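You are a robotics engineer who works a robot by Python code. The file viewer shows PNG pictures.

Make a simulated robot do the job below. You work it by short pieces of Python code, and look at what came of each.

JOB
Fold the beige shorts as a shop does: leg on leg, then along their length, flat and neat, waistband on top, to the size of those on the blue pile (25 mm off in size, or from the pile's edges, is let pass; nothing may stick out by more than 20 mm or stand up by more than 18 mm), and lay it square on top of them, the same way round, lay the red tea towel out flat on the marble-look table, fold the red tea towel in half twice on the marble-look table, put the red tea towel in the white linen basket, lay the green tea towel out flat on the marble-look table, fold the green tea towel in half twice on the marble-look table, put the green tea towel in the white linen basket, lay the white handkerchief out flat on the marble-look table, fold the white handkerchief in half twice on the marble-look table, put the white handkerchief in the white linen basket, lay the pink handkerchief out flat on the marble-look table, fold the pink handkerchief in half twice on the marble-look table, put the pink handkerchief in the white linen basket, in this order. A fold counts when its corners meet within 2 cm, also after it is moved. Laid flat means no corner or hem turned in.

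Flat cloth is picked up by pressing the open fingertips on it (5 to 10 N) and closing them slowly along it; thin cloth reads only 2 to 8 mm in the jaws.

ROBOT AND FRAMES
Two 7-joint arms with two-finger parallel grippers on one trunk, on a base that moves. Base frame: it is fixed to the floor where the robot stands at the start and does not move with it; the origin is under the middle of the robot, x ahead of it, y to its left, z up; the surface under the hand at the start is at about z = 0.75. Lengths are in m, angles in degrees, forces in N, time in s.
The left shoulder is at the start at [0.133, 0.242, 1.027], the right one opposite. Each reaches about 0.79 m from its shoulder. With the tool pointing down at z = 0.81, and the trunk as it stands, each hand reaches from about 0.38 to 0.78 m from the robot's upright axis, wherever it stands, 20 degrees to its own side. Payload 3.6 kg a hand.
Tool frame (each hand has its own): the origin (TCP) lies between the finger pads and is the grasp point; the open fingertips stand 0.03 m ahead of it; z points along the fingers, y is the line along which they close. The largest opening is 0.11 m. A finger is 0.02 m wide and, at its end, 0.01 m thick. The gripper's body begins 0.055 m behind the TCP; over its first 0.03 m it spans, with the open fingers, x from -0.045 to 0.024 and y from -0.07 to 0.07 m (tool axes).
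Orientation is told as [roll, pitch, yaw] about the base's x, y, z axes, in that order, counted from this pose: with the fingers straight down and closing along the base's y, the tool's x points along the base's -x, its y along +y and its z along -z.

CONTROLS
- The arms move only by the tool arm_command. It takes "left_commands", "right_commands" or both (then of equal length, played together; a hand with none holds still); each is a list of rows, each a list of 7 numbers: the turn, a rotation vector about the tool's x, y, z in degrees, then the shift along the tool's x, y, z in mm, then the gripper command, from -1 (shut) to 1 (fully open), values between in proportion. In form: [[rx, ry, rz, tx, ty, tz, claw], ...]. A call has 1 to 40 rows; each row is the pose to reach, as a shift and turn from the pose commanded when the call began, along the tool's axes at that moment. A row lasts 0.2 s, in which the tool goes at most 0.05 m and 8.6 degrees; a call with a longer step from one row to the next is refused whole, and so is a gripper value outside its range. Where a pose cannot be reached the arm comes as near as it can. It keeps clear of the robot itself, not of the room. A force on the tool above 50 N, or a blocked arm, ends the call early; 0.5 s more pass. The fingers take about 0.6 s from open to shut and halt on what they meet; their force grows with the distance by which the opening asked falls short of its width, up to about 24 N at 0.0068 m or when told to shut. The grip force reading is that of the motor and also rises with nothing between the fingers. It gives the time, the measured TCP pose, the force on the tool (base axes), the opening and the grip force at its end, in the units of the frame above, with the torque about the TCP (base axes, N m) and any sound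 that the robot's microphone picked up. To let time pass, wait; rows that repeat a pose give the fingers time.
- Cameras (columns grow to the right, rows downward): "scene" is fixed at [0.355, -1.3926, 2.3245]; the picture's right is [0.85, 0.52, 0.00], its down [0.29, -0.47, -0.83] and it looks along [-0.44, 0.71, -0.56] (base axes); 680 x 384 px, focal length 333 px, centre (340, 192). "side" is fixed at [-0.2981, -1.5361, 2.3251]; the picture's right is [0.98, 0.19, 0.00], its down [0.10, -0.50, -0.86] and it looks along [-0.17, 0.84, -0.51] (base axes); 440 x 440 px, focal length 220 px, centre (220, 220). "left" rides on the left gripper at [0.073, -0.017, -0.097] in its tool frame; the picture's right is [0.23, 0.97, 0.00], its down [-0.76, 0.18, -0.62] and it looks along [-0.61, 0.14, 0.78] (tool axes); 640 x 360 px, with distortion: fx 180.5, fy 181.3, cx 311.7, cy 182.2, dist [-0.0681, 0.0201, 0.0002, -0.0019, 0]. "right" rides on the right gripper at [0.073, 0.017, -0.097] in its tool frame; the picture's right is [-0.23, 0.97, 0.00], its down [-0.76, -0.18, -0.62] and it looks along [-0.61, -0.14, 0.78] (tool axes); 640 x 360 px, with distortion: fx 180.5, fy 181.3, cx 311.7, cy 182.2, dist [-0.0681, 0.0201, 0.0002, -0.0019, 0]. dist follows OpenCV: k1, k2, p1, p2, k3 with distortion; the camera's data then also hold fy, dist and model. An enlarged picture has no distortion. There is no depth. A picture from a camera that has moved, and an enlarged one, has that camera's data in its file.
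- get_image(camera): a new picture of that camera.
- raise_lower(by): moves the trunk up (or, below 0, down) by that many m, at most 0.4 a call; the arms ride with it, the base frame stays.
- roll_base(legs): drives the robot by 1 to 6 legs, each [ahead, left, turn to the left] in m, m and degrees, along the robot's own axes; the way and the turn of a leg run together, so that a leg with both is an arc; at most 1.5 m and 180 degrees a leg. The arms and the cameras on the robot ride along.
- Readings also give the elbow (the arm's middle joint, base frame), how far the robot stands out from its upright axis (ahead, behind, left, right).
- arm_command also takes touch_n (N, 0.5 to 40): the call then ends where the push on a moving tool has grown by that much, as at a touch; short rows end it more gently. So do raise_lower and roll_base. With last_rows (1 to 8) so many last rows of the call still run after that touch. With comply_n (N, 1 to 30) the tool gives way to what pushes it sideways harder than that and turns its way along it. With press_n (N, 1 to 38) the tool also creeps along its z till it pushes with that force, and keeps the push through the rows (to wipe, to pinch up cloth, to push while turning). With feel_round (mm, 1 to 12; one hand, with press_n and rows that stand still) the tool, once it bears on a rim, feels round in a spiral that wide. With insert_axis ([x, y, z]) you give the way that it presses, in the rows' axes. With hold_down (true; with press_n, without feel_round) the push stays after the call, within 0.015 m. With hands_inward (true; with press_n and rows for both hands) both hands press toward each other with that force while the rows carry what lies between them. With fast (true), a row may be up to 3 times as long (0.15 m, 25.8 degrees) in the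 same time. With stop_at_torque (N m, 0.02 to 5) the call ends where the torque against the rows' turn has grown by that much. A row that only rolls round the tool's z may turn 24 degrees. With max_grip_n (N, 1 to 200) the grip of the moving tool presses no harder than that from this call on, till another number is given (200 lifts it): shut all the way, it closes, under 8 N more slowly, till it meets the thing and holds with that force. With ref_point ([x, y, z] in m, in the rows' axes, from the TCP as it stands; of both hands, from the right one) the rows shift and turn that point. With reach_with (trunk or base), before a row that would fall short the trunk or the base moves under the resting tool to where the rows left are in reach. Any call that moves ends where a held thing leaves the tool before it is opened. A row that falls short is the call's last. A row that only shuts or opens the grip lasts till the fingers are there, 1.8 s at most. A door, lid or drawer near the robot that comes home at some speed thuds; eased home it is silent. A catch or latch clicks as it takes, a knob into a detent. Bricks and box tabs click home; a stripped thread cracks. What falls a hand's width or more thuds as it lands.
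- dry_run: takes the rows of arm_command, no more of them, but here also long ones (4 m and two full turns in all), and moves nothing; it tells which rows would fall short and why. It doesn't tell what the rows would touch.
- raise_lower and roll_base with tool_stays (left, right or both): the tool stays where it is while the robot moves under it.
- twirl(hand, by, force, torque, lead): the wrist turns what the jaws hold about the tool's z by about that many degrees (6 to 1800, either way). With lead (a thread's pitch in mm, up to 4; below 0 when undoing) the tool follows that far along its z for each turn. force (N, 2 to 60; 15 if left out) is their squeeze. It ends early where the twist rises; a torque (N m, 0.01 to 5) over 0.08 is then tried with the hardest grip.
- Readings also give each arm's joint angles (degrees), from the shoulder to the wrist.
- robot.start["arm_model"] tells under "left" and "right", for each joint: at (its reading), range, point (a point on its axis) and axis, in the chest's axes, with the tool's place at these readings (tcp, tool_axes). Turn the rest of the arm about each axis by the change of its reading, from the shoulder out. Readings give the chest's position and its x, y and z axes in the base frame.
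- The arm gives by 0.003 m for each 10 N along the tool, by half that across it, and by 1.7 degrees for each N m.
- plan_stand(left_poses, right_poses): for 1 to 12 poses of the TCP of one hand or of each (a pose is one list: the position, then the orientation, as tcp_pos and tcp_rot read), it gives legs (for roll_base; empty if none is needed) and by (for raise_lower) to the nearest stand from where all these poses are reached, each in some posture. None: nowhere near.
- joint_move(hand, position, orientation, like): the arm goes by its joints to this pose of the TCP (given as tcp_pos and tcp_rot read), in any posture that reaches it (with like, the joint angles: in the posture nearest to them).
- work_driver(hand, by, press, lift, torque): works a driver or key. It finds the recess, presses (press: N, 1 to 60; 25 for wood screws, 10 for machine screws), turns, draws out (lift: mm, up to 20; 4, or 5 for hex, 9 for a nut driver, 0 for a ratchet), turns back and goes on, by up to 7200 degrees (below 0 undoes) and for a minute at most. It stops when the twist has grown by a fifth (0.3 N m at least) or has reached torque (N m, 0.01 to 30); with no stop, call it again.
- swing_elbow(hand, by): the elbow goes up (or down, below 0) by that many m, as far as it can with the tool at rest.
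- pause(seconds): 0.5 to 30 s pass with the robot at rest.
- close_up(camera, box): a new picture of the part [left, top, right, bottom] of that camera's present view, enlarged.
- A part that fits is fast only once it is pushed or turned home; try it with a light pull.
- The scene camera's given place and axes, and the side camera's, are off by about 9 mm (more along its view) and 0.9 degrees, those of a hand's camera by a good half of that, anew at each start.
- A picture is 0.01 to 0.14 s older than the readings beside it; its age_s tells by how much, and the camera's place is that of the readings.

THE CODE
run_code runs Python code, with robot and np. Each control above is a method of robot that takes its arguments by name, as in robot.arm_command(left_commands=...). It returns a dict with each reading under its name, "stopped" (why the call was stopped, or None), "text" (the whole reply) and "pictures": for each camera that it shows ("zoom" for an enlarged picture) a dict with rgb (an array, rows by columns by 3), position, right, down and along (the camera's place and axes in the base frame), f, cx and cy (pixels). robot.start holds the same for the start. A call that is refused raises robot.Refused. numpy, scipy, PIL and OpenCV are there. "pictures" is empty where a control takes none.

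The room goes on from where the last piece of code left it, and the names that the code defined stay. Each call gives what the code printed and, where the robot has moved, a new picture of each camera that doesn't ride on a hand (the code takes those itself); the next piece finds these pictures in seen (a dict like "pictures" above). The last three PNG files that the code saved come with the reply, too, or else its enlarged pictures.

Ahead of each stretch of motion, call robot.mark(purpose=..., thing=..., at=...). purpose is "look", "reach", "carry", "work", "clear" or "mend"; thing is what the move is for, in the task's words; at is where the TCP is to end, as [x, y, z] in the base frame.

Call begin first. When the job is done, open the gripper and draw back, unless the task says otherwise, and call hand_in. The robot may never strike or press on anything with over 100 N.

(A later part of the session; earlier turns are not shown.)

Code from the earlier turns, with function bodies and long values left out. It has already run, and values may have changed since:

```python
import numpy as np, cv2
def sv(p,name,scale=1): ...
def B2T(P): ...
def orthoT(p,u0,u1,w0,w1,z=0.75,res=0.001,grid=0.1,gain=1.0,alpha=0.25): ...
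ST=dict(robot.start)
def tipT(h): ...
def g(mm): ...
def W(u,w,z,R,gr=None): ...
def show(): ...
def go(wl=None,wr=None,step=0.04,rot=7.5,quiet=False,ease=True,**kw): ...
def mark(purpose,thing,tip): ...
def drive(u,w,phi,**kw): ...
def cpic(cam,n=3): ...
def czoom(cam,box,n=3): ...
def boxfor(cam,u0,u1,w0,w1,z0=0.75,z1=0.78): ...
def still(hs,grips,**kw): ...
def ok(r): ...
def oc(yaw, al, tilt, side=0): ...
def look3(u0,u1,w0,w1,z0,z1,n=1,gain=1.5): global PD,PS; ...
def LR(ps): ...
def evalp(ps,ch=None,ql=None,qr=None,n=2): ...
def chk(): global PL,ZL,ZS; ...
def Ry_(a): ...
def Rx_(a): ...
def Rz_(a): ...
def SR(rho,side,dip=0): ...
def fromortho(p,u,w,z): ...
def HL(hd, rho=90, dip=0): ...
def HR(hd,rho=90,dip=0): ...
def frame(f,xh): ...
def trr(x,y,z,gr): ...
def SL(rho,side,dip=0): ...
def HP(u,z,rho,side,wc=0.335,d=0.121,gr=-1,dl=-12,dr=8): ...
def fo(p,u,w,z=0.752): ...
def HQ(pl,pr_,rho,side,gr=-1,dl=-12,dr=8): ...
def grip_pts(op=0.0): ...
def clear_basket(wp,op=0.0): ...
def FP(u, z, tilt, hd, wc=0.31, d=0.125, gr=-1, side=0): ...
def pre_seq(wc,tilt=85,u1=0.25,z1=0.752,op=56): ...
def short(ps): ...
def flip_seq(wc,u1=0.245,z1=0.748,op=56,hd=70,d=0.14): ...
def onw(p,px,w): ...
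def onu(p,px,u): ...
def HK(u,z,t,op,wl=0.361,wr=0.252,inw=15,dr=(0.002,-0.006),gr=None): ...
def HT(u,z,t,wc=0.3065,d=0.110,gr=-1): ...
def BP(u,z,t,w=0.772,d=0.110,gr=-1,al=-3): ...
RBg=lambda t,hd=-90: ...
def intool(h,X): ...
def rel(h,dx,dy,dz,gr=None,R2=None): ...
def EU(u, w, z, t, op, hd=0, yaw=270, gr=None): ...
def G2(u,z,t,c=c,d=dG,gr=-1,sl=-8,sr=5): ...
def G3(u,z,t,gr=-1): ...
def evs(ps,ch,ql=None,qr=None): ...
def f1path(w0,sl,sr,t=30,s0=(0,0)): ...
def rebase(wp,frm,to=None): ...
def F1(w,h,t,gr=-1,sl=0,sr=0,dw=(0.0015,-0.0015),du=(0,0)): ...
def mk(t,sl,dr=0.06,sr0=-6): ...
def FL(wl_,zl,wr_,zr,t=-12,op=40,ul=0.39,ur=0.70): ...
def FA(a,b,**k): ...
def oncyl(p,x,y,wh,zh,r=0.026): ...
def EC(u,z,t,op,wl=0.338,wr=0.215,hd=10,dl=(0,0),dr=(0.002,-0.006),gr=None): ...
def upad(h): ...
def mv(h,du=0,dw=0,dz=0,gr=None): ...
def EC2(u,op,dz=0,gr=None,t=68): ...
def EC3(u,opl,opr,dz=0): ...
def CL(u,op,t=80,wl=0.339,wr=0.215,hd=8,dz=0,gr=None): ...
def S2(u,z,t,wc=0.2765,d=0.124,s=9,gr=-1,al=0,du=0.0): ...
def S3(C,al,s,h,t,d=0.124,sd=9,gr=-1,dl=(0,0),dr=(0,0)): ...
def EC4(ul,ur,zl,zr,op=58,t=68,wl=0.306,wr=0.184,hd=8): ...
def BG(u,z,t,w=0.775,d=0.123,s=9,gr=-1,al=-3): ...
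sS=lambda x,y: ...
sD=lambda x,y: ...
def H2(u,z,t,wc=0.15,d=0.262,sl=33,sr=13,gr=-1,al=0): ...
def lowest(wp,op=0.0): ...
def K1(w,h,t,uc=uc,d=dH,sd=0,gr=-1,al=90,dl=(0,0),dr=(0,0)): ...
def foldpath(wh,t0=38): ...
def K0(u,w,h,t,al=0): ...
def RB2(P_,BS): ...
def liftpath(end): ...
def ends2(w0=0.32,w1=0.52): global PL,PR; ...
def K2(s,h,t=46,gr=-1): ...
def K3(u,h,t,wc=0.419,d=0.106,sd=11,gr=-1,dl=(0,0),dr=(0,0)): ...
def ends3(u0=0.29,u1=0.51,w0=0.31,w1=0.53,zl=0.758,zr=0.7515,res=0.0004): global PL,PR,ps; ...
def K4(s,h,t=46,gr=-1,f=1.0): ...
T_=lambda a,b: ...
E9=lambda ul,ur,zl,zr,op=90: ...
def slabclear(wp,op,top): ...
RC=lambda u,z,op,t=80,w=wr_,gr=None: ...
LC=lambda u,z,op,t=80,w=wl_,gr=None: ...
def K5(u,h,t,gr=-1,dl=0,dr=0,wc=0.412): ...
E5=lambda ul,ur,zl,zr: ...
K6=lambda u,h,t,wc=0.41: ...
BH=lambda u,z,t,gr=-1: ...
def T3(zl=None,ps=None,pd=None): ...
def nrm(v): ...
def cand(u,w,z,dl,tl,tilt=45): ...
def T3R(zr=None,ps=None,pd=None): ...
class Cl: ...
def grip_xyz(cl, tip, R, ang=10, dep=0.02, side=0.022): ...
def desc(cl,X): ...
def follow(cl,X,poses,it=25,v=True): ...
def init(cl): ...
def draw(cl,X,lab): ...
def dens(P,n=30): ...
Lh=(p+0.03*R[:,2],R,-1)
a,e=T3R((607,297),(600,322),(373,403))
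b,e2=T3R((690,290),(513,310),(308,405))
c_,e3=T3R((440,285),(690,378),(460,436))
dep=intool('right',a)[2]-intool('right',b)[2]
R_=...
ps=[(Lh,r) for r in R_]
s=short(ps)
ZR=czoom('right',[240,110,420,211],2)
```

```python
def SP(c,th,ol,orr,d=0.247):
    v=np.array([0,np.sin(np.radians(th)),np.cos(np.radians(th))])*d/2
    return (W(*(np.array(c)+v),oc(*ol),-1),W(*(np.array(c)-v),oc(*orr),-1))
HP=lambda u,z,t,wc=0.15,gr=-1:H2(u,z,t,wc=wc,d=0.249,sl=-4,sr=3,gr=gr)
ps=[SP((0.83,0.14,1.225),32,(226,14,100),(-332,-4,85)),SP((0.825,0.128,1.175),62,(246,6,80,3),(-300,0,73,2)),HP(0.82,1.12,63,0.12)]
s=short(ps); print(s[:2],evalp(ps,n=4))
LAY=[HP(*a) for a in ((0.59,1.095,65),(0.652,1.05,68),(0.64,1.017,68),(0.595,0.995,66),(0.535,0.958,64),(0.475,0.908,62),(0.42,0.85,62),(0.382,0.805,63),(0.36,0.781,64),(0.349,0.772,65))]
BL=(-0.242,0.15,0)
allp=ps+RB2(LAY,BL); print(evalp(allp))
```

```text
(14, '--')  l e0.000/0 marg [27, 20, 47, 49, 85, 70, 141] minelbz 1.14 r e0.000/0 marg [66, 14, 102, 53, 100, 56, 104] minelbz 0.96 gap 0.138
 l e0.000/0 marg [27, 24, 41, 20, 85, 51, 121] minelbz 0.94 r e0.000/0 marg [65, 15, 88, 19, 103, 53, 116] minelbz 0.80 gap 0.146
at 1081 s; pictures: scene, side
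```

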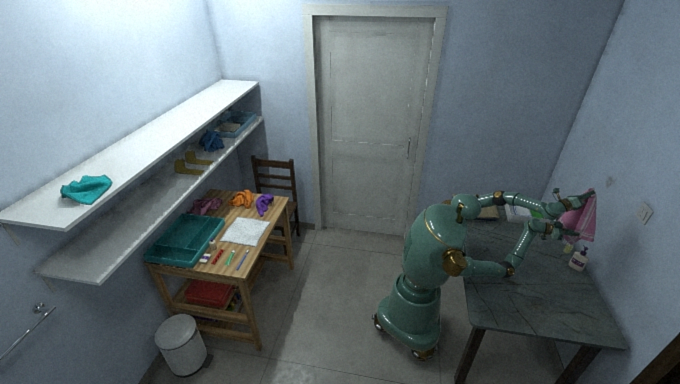

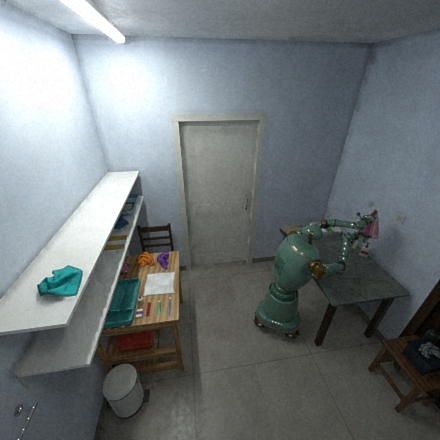

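```python
mark('work','pink handkerchief',(0.82,0.12,1.12))
go(*LR(ps),step=0.022,rot=6)
look3(0.68,0.95,-0.06,0.30,0.80,1.18,n=1,gain=1.3)
PL=cpic('left',1); PR=cpic('right',1); sv(np.clip(np.vstack([PL['rgb'],PR['rgb']])*1.2,0,255),'c.png',1.5)
```

```text
>> left joints allow a turn about the tool's z of: [170.0, -170.0] | right joints allow a turn about the tool's z of: [230.0, -160.0] | stops so far: 1
left tip [0.8196 0.243  1.1216] rot [63.1, 2.0, -66.5] F [1.4, -1.8, -2.2] w 0.002 gf 24.0 elb [0.474 0.463 1.143] q [130.5, 24.0, -86.7, 84.0, 79.0, -92.4, 2.3]
right tip [ 0.8198 -0.0043  1.1166] rot [-63.1, -1.2, 112.8] F [-1.1, 2.0, -0.9] w 0.002 gf 23.8 elb [ 0.505 -0.175  1.006] q [99.7, 13.3, -37.8, 86.7, 60.5, -111.8, -18.1]
t 1085.1 base [0.07  0.126] -0.3 chest [0.18  0.122 1.035] stopped None
at 1086 s; pictures: scene, side, a.png, b.png, c.png
```

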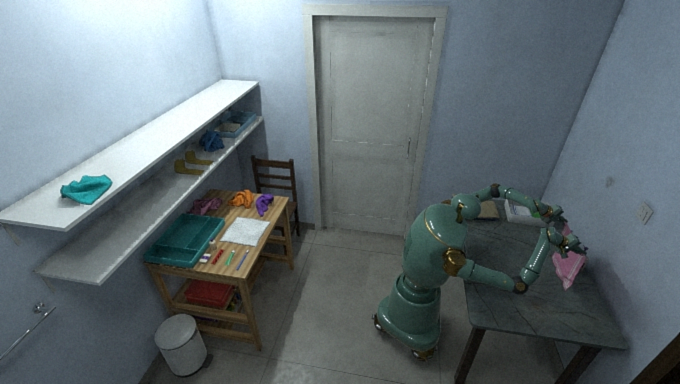

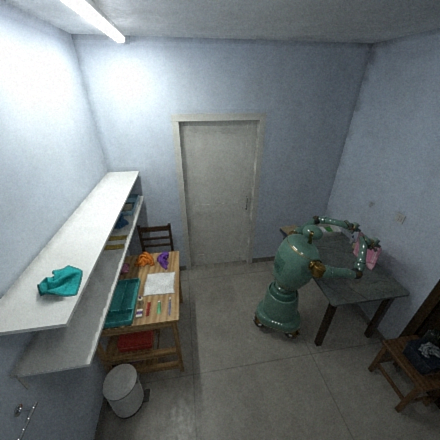

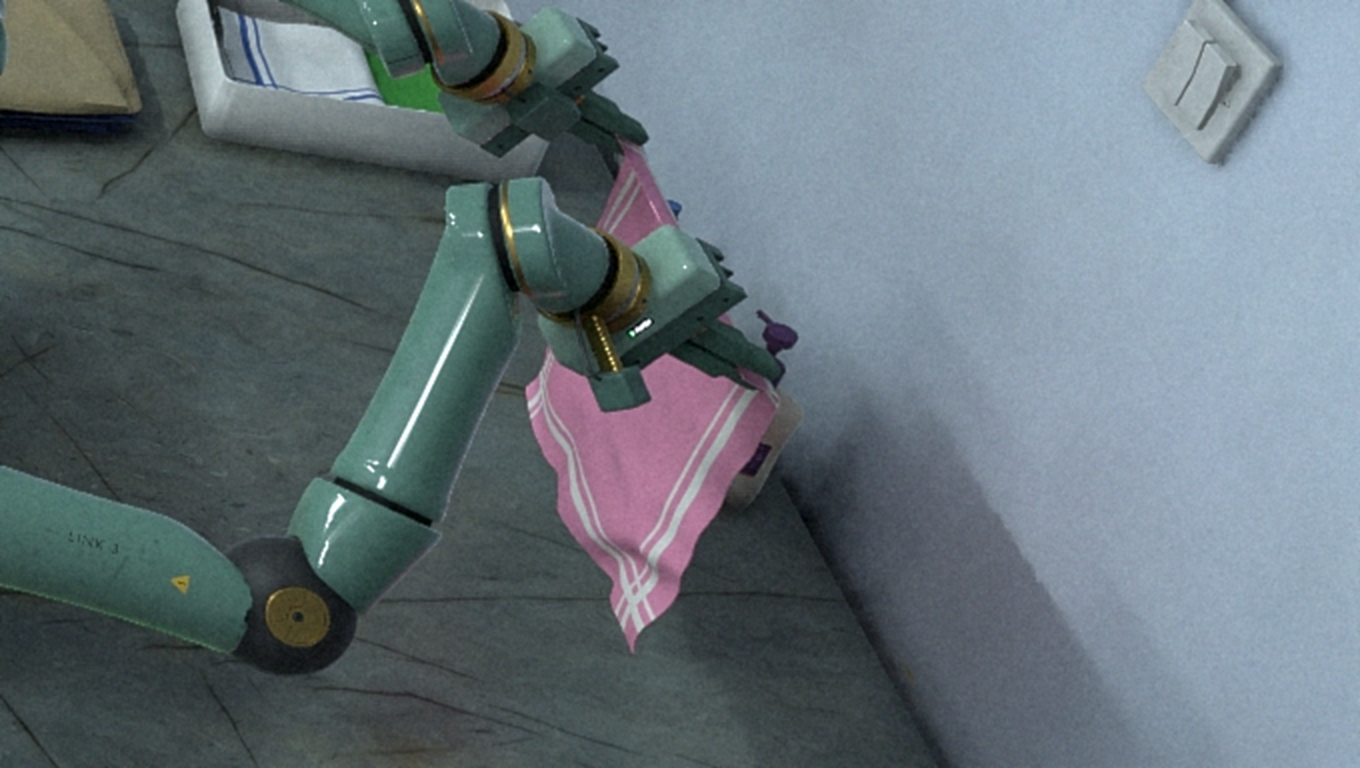

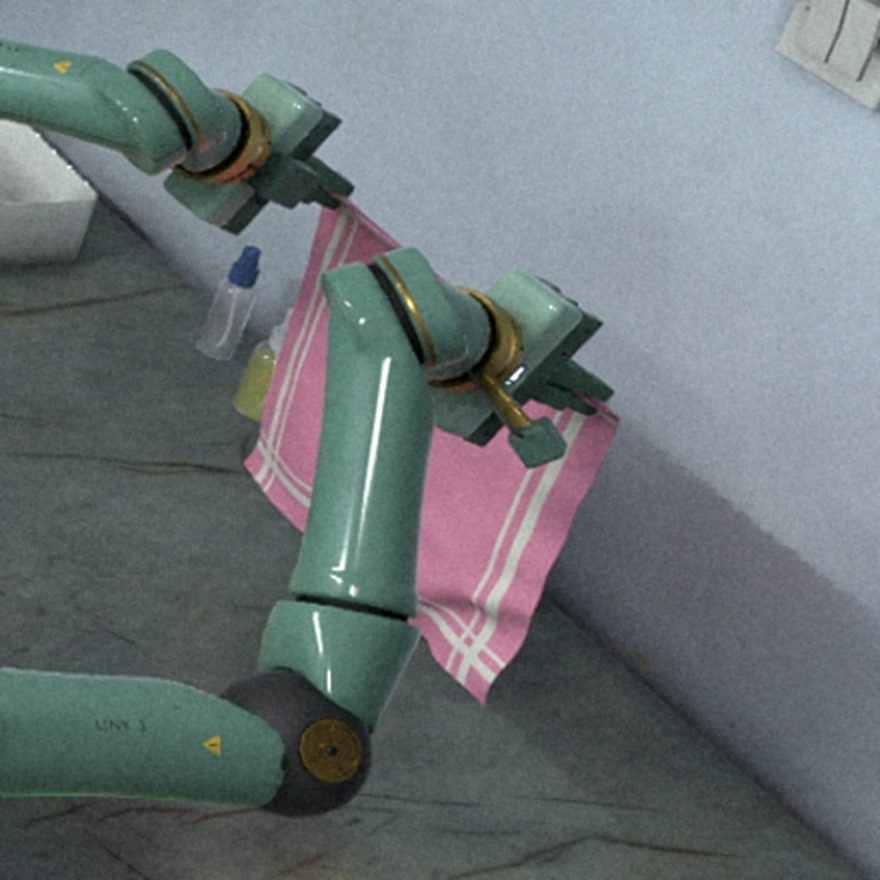

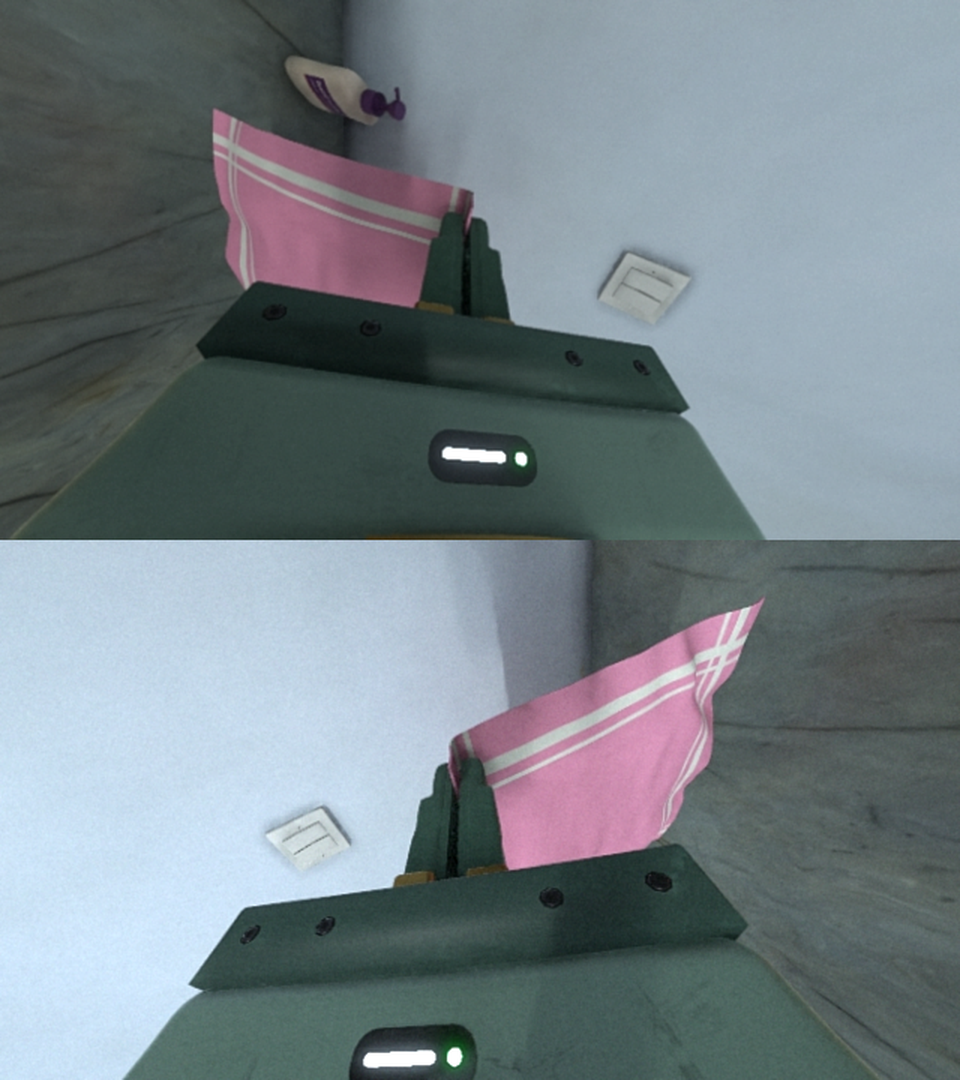

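```python
HP=lambda u,z,t,wc=0.15,gr=-1:H2(u,z,t,wc=wc,d=0.245,sl=-4,sr=3,gr=gr)
LAY=[HP(*a) for a in ((0.59,1.095,65),(0.652,1.05,68),(0.64,1.017,68),(0.595,0.995,66),(0.535,0.958,64),(0.475,0.908,62),(0.42,0.85,62),(0.382,0.805,63),(0.36,0.781,64),(0.349,0.772,65))]
mark('carry','pink handkerchief',(0.349,0.27,0.772))
drive(-0.242,0.15,0)
s=short(LAY); print(s[:2],evalp(LAY))
if s[1]=='--':
    go(*LR(LAY[:5]),step=0.022,rot=5)
    look3(0.45,0.72,-0.03,0.33,0.75,0.98,n=1,gain=1.3)
    PL=cpic('left',1); PR=cpic('right',1); sv(np.clip(np.vstack([PL['rgb'],PR['rgb']])*1.2,0,255),'c.png',1.5)
else: print(s[2])
```

```text
>> stops so far: 1
left tip [0.507  0.27   1.1219] rot [63.1, 2.0, -66.3] F [1.4, -1.8, -1.9] w 0.002 gf 23.7 elb [0.161 0.489 1.143] q [130.5, 23.9, -86.7, 83.9, 79.0, -92.3, 2.2]
right tip [0.5075 0.0222 1.1171] rot [-63.1, -1.1, 113.0] F [-1.1, 2.3, -1.3] w 0.002 gf 23.9 elb [ 0.193 -0.149  1.006] q [99.7, 13.3, -37.8, 86.6, 60.5, -111.8, -18.2]
t 1088.0 base [-0.244  0.149] 0.0 chest [-0.133  0.147  1.035] stopped None
(16, '--')  l e0.000/0 marg [42, 28, 41, 21, 91, 50, 121] minelbz 0.94 r e0.000/0 marg [65, 27, 89, 20, 110, 65, 130] minelbz 0.79 gap 0.241
  >> left joints allow a turn about the tool's z of: [210.0, -230.0] | right joints allow a turn about the tool's z of: [240.0, -210.0] | stops so far: 1
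left tip [0.5352 0.273  0.9607] rot [64.3, 1.9, -66.4] F [0.6, 0.7, -2.3] w 0.002 gf 24.0 elb [0.177 0.5   1.056] q [113.7, 26.0, -92.7, 88.5, 55.9, -82.0, 11.2]
right tip [0.5357 0.0282 0.9545] rot [-64.3, -1.2, 112.5] F [-0.2, 0.2, -1.3] w 0.002 gf 24.3 elb [ 0.166 -0.17   0.911] q [81.6, 17.6, -45.6, 90.1, 40.0, -89.1, -19.8]
t 1093.2 base [-0.244  0.149] 0.0 chest [-0.133  0.147  1.035] stopped None
at 1094 s; pictures: scene, side, a.png, b.png, c.png
```

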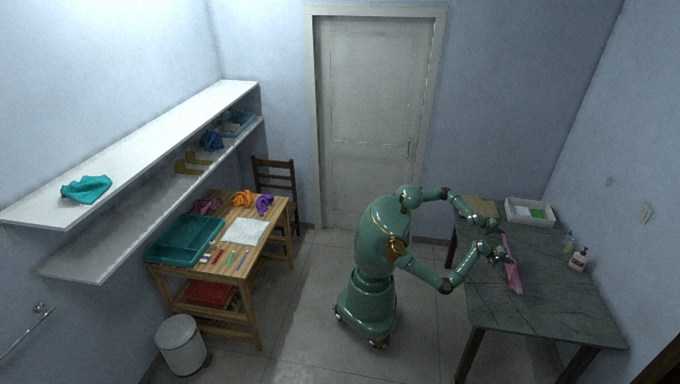

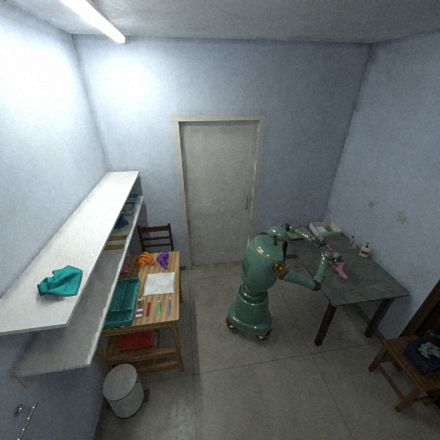

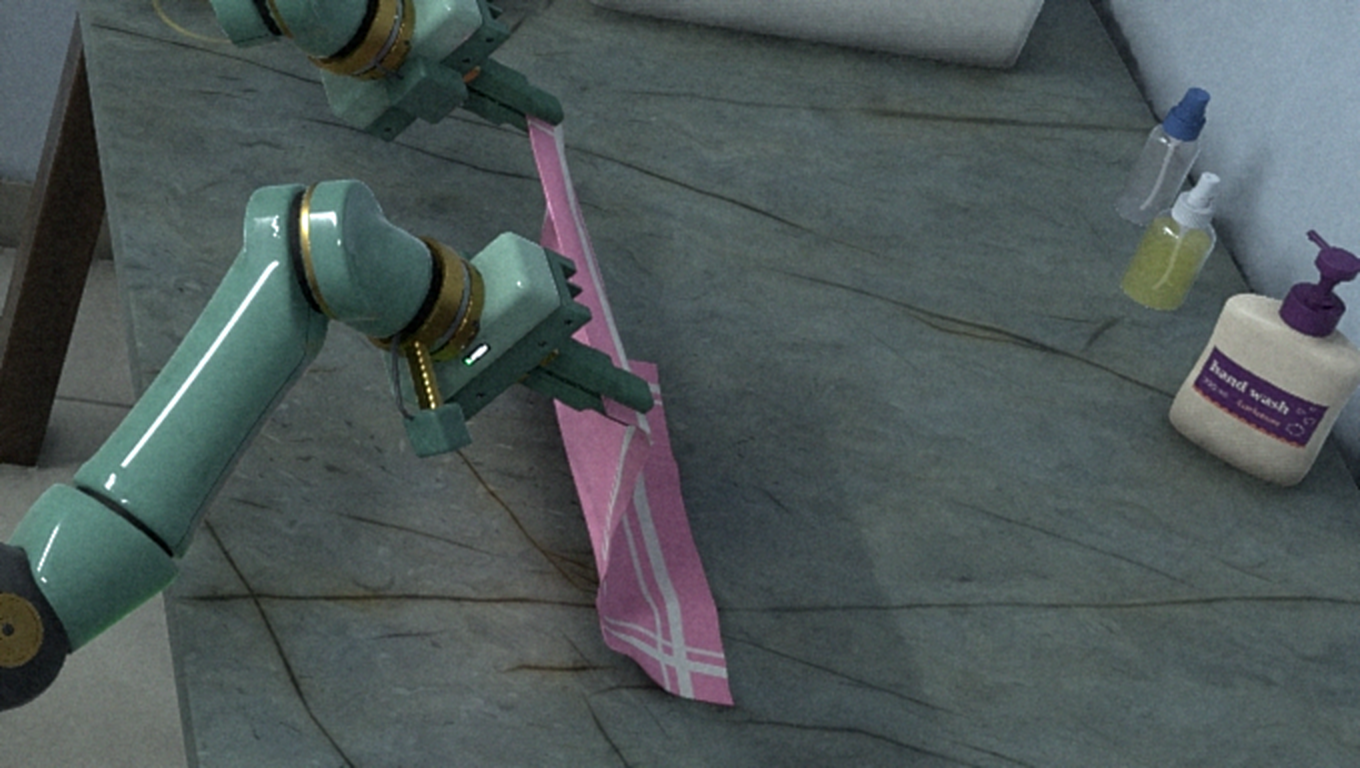

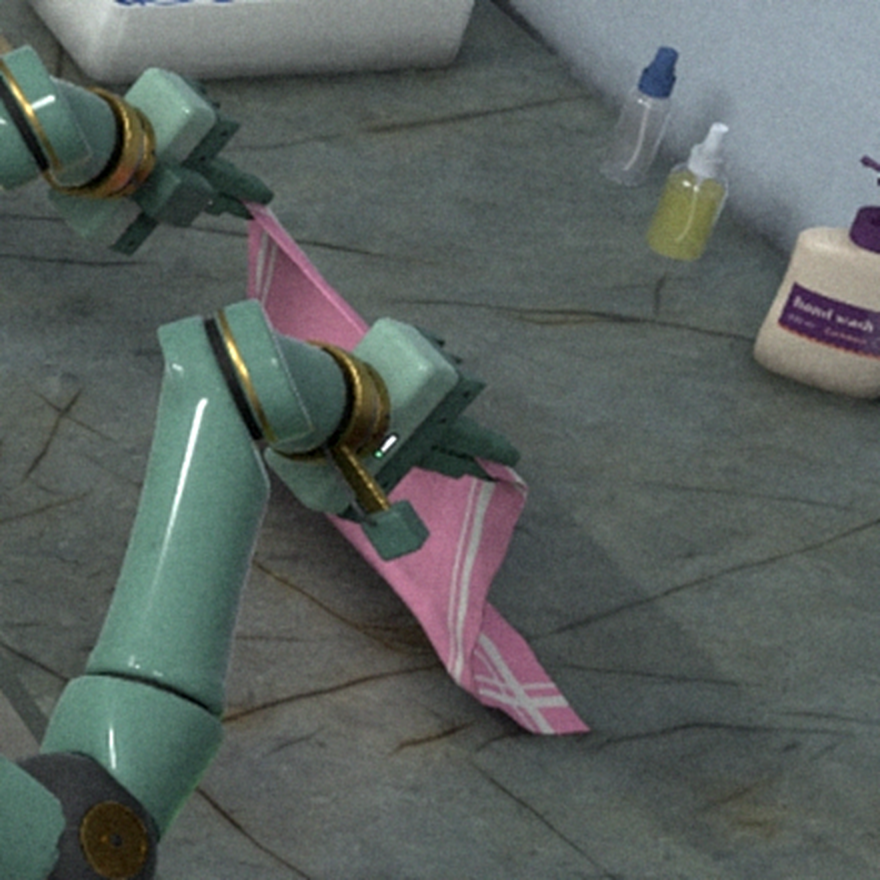

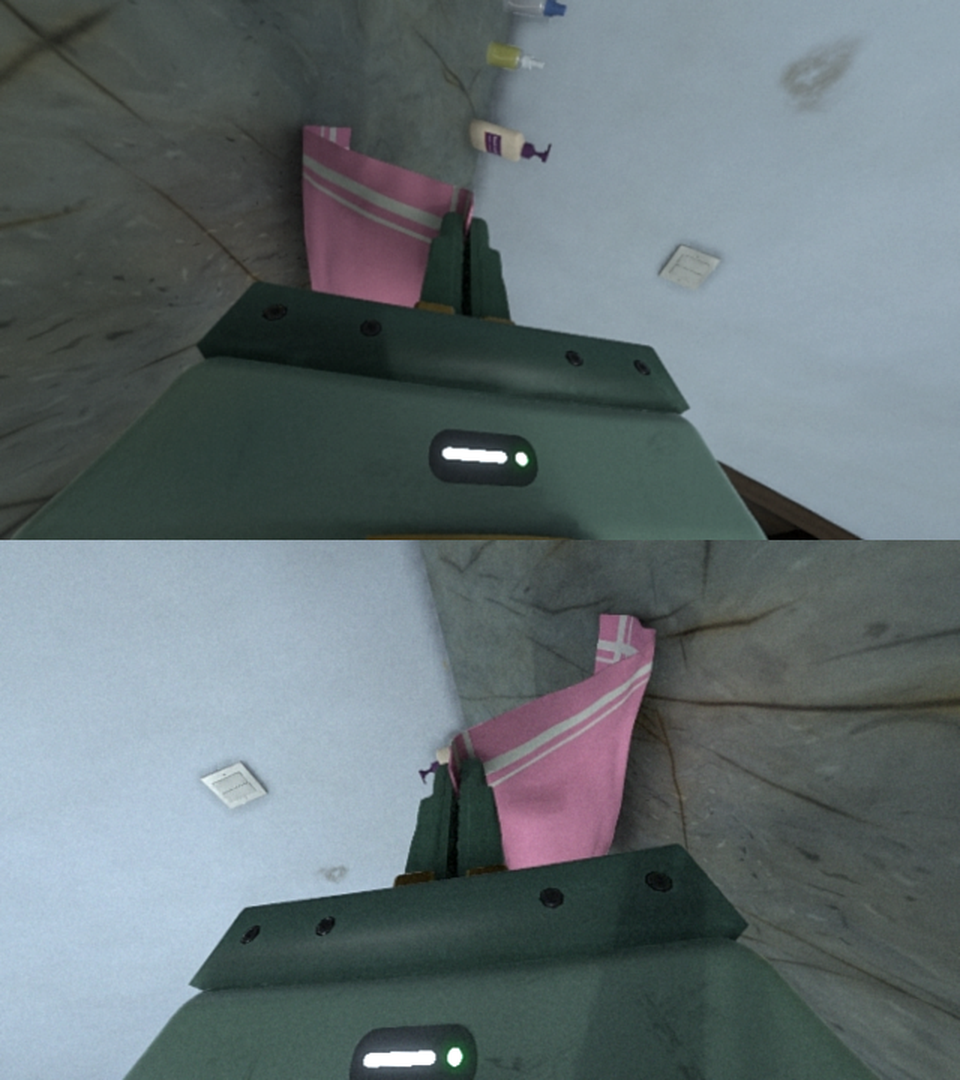

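```python
go(*LR(LAY[5:]),step=0.02,rot=5)
ps_=czoom('scene',boxfor('scene',0.28,0.68,-0.05,0.35,0.75,0.80),2)
sv(orthoT(ps_,0.28,0.68,-0.05,0.35,z=0.752,res=0.0005,grid=0.05,gain=1.3),'a.png'); sv(np.clip(ps_['rgb']*1.3,0,255),'b.png',2)
PL=cpic('left',1); PR=cpic('right',1); sv(np.clip(np.vstack([PL['rgb'],PR['rgb']])*1.2,0,255),'c.png',1.5)
```

```text
>> left joints allow a turn about the tool's z of: [260.0, -220.0] | right joints allow a turn about the tool's z of: [140.0, -250.0] | stops so far: 1
left tip [0.3488 0.2715 0.775 ] rot [64.7, 1.8, -66.5] F [0.5, 0.6, -2.2] w 0.002 gf 24.2 elb [0.148 0.537 0.942] q [91.4, 33.4, -105.6, 123.5, 38.1, -113.8, 50.3]
right tip [0.3477 0.0269 0.7698] rot [-65.0, -1.5, 112.8] F [-0.2, -0.2, -1.3] w 0.002 gf 23.6 elb [ 0.028 -0.239  0.791] q [45.9, 31.8, -56.5, 124.9, 12.5, -92.0, 0.9]
t 1097.2 base [-0.244  0.149] 0.0 chest [-0.133  0.147  1.036] stopped None
at 1097 s; pictures: scene, side, a.png, b.png, c.png
```

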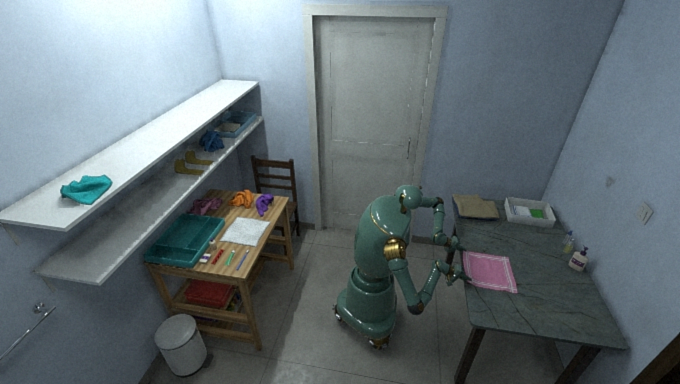

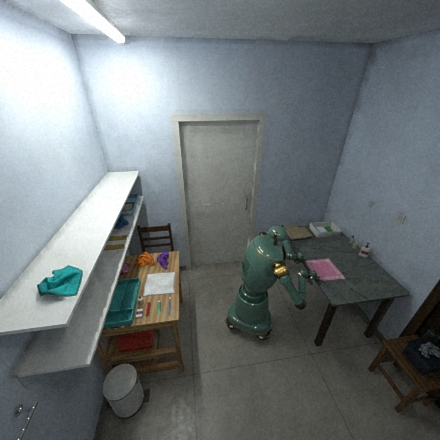

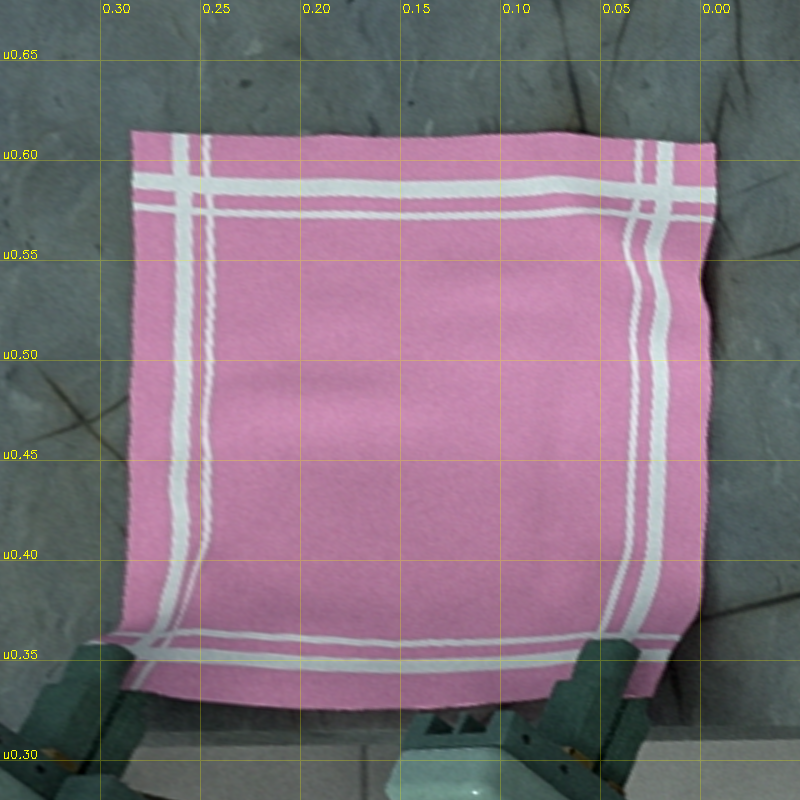

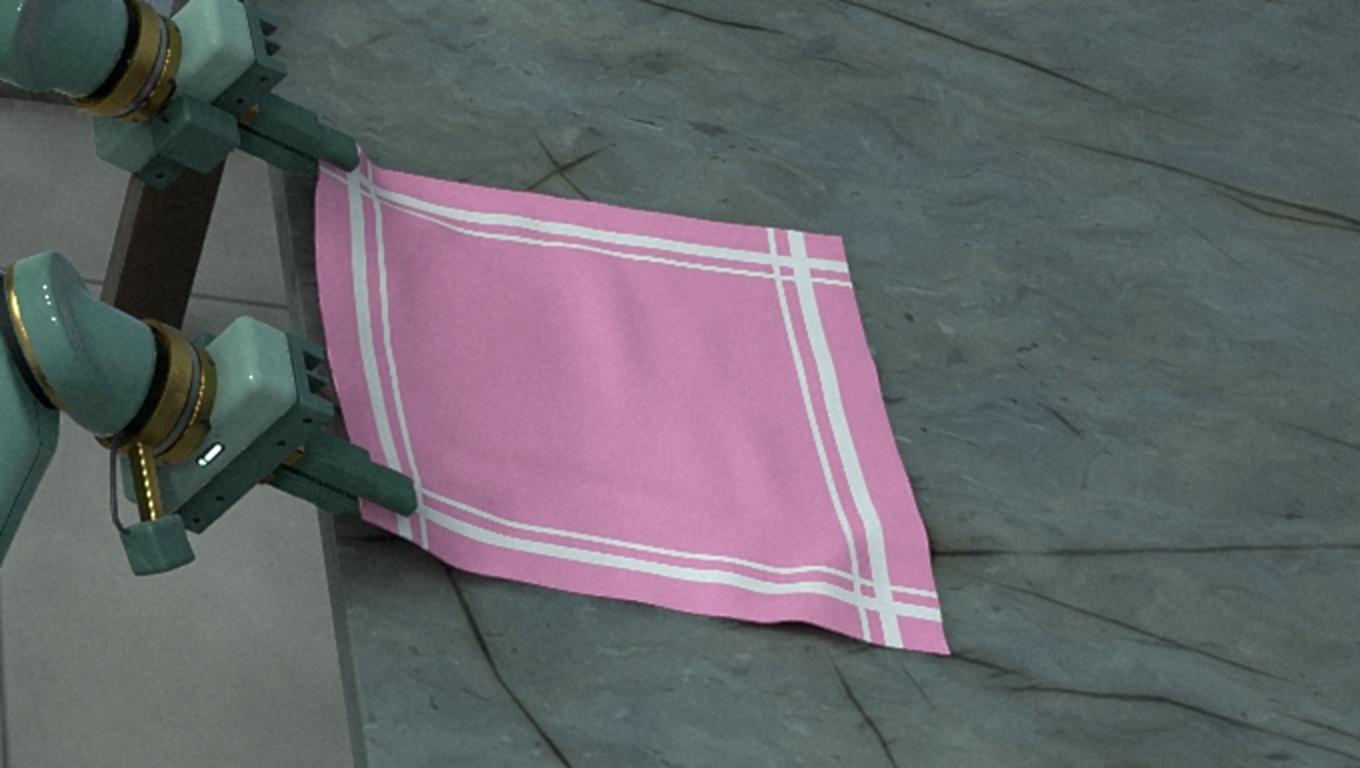

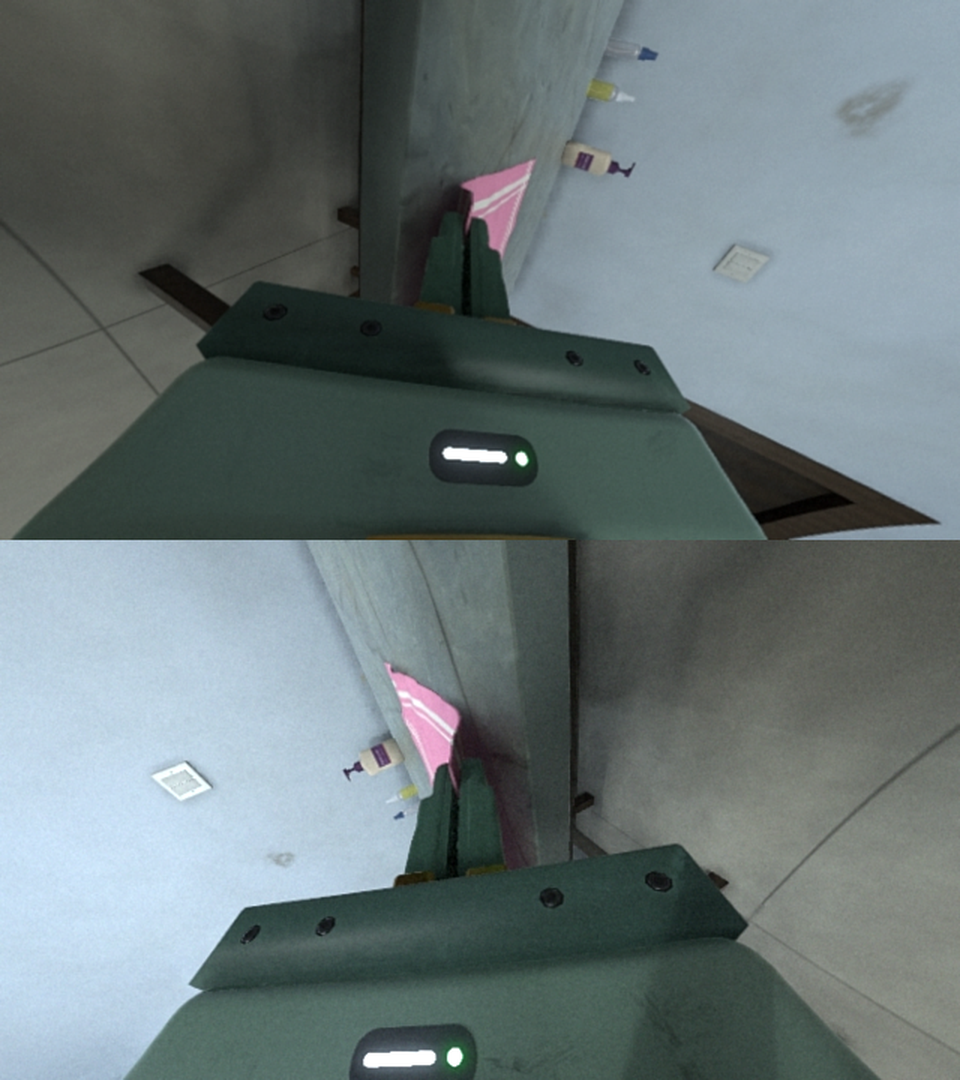

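```python
mark('clear','pink handkerchief',(0.28,0.27,0.76))
still(['left','right'],[g(14),g(14)])
A=[(rel('left',0,0,-30,gr=g(15)),rel('right',0,0,-33,gr=g(15))),EC4(0.292,0.293,0.785,0.779,op=58,wl=0.271,wr=0.027,hd=2)]
print([slabclear(A[1][0],0.058,0.7555),slabclear(A[1][1],0.058,0.749)])
mid=(W(0.292,0.271,0.785,oc(270,-1,66,2),g(30)),W(0.291,0.027,0.779,oc(-270,1,66,1),g(30)))
A=[A[0],mid,A[1]]
s=short(A); print(s[:2])
if s[1]=='--':
    go(*LR(A),step=0.014,rot=5)
    ps_=czoom('scene',boxfor('scene',0.28,0.68,-0.05,0.35,0.75,0.80),3)
    sv(orthoT(ps_,0.28,0.68,-0.05,0.35,z=0.752,res=0.0005,grid=0.05,gain=1.3),'a.png'); sv(np.clip(ps_['rgb']*1.3,0,255),'b.png',2)
    PL=cpic('left',2); PR=cpic('right',2)
    a=orthoT(PL,0.29,0.41,0.21,0.33,z=0.7565,res=0.0002,grid=0.02,gain=1.5); b=orthoT(PR,0.29,0.41,-0.03,0.09,z=0.750,res=0.0002,grid=0.02,gain=1.3); sv(np.hstack([a,b]),'c.png')
```

```text
>> left_mean force: [0.45, 0.85, -2.17] | right_mean force: [-0.18, -0.19, -1.25] | left joints allow a turn about the tool's z of: [260.0, -220.0] | right joints allow a turn about the tool's z of: [140.0, -250.0] | stops so far: 1
[(43.3, 0.271), (42.3, 0.272)]
(4, '--')
  >> left joints allow a turn about the tool's z of: [270.0, -230.0] | right joints allow a turn about the tool's z of: [160.0, -270.0] | stops so far: 1
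left tip [0.2811 0.2719 0.7575] rot [68.2, 0.3, -71.6] F [0.6, 0.9, -2.2] w 0.0575 gf 0.0 elb [0.126 0.552 0.914] q [85.2, 36.5, -112.8, 133.5, 26.5, -121.3, 57.0]
right tip [0.2814 0.0271 0.7526] rot [-67.9, 0.0, 112.1] F [0.0, -0.3, -1.0] w 0.0581 gf 0.1 elb [-0.014 -0.248  0.775] q [37.2, 34.1, -62.9, 132.6, -0.4, -97.0, 6.9]
t 1100.0 base [-0.244  0.149] 0.0 chest [-0.133  0.147  1.035] stopped None
at 1100 s; pictures: scene, side, a.png, b.png, c.png
```

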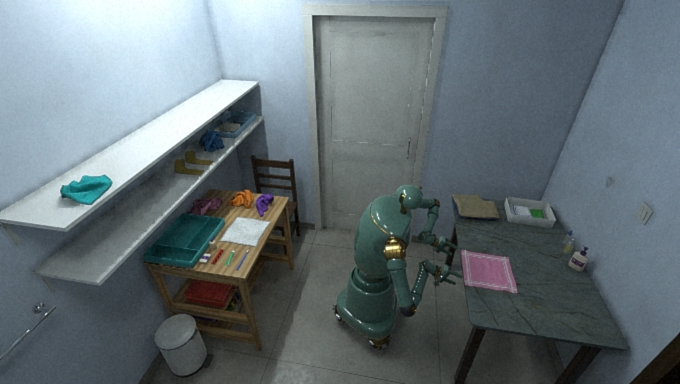

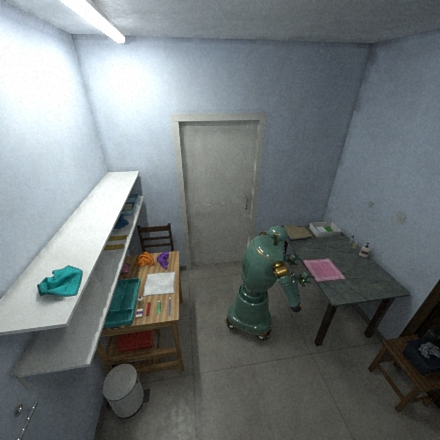

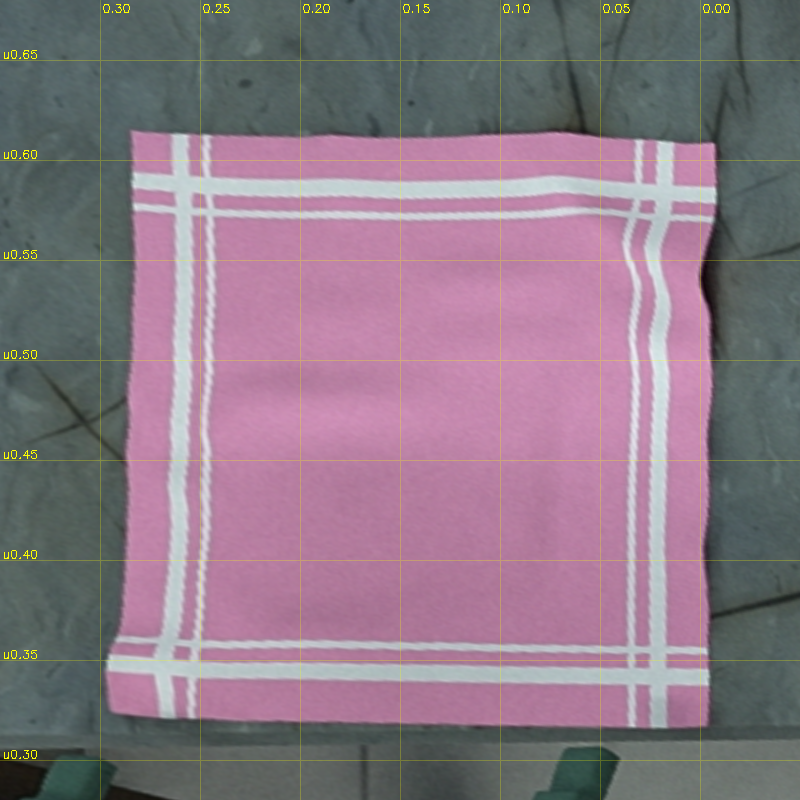

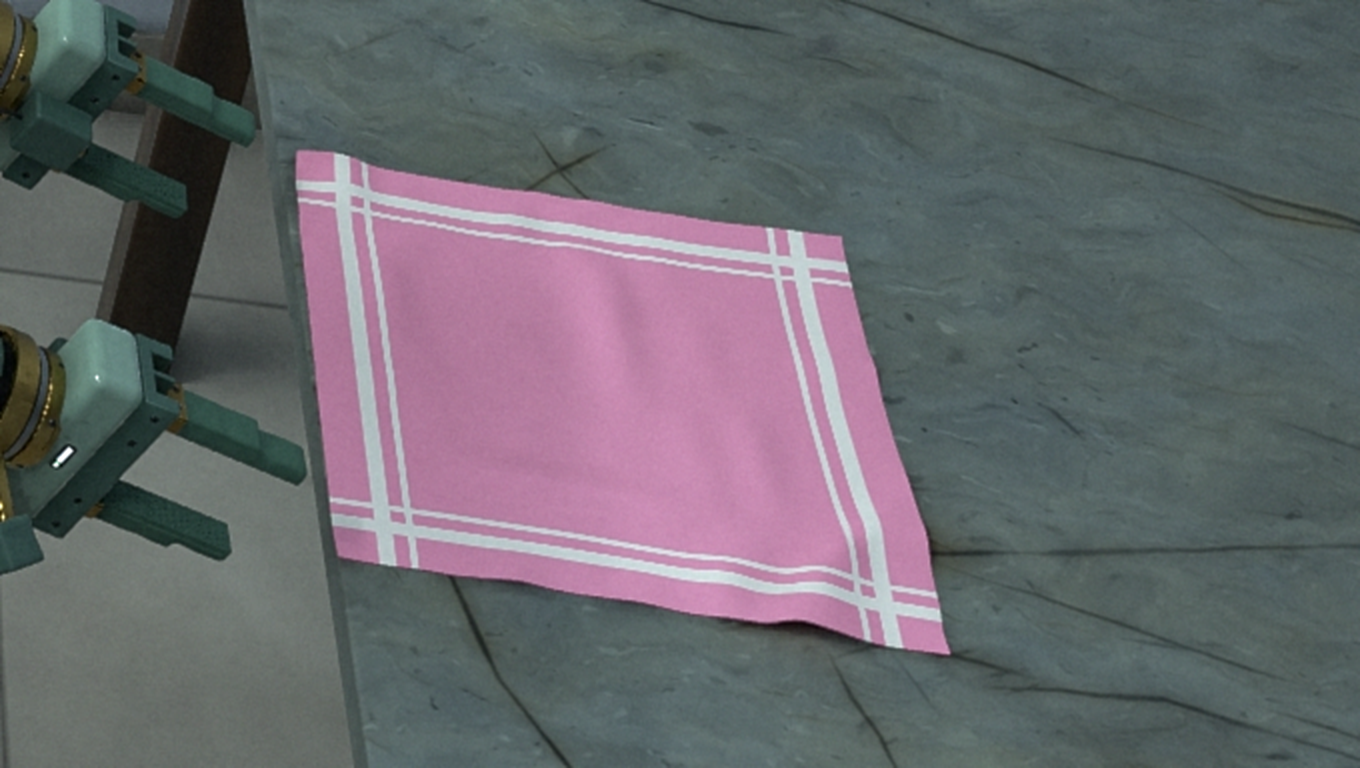

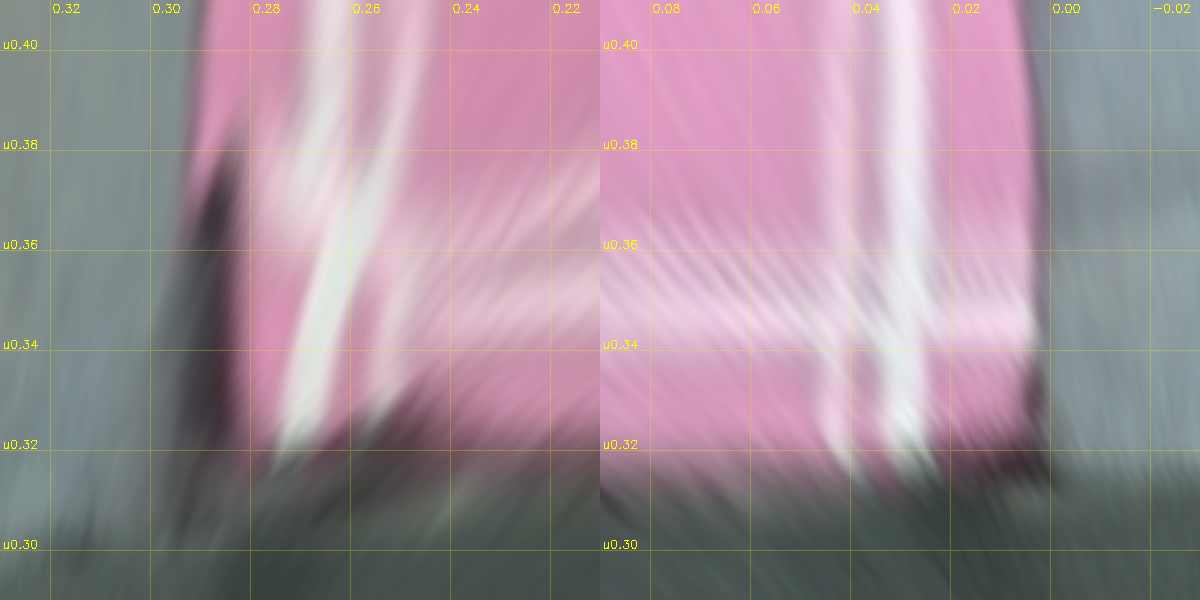

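```python
robot.pause(seconds=1.0)
wl_,wr_,HD=0.272,0.025,2
E1=lambda ul,ur,zl,zr:EC4(ul,ur,zl,zr,op=58,wl=wl_,wr=wr_,hd=HD)
A=[E1(0.322,0.323,0.778,0.7715),E1(0.339,0.339,0.767,0.7605),E1(0.3395,0.3395,0.7549,0.7482)]
print([(slabclear(a[0],0.058,0.7555),slabclear(a[1],0.058,0.749)) for a in A])
s=short(A); print(s[:2])
F0={h:np.array(ST[h+'_force']) for h in('left','right')}
if s[1]=='--':
    mark('reach','pink handkerchief',(0.33,0.272,0.73))
    go(*LR(A),step=0.011,rot=5)
    print({h:np.round(np.array(ST[h+'_force'])-F0[h],1) for h in F0},upad('left'),upad('right'))
    ps_=czoom('scene',boxfor('scene',0.28,0.42,-0.03,0.33,0.75,0.80),2); sv(np.clip(ps_['rgb']*1.3,0,255),'b.png',2)
```

```text
[((15.0, 0.301), (14.1, 0.302)), ((15.3, 0.318), (15.3, 0.318)), ((26.1, 0.318), (26.3, 0.318))]
(3, '--')
  >> left joints allow a turn about the tool's z of: [260.0, -230.0] | right joints allow a turn about the tool's z of: [160.0, -260.0] | stops so far: 1
left tip [0.3299 0.272  0.7295] rot [68.6, 0.3, -72.2] F [-0.4, 1.0, 3.5] w 0.0587 gf 2.9 elb [0.14  0.542 0.931] q [89.9, 34.1, -117.4, 121.8, 20.9, -106.5, 55.8]
right tip [0.3291 0.0245 0.7223] rot [-67.9, 0.0, 112.1] F [0.2, -0.5, 0.0] w 0.0582 gf 0.0 elb [ 0.009 -0.247  0.786] q [42.4, 33.8, -64.2, 120.8, -1.8, -86.7, 8.3]
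t 1102.9 base [-0.244  0.149] 0.0 chest [-0.133  0.147  1.036] stopped None
{'left': array([-1. ,  0.1,  5.7]), 'right': array([ 0.2, -0.2,  1. ])} [0.3406 0.2714 0.7568] [0.34   0.0249 0.7493]
at 1103 s; pictures: scene, side, b.png
```

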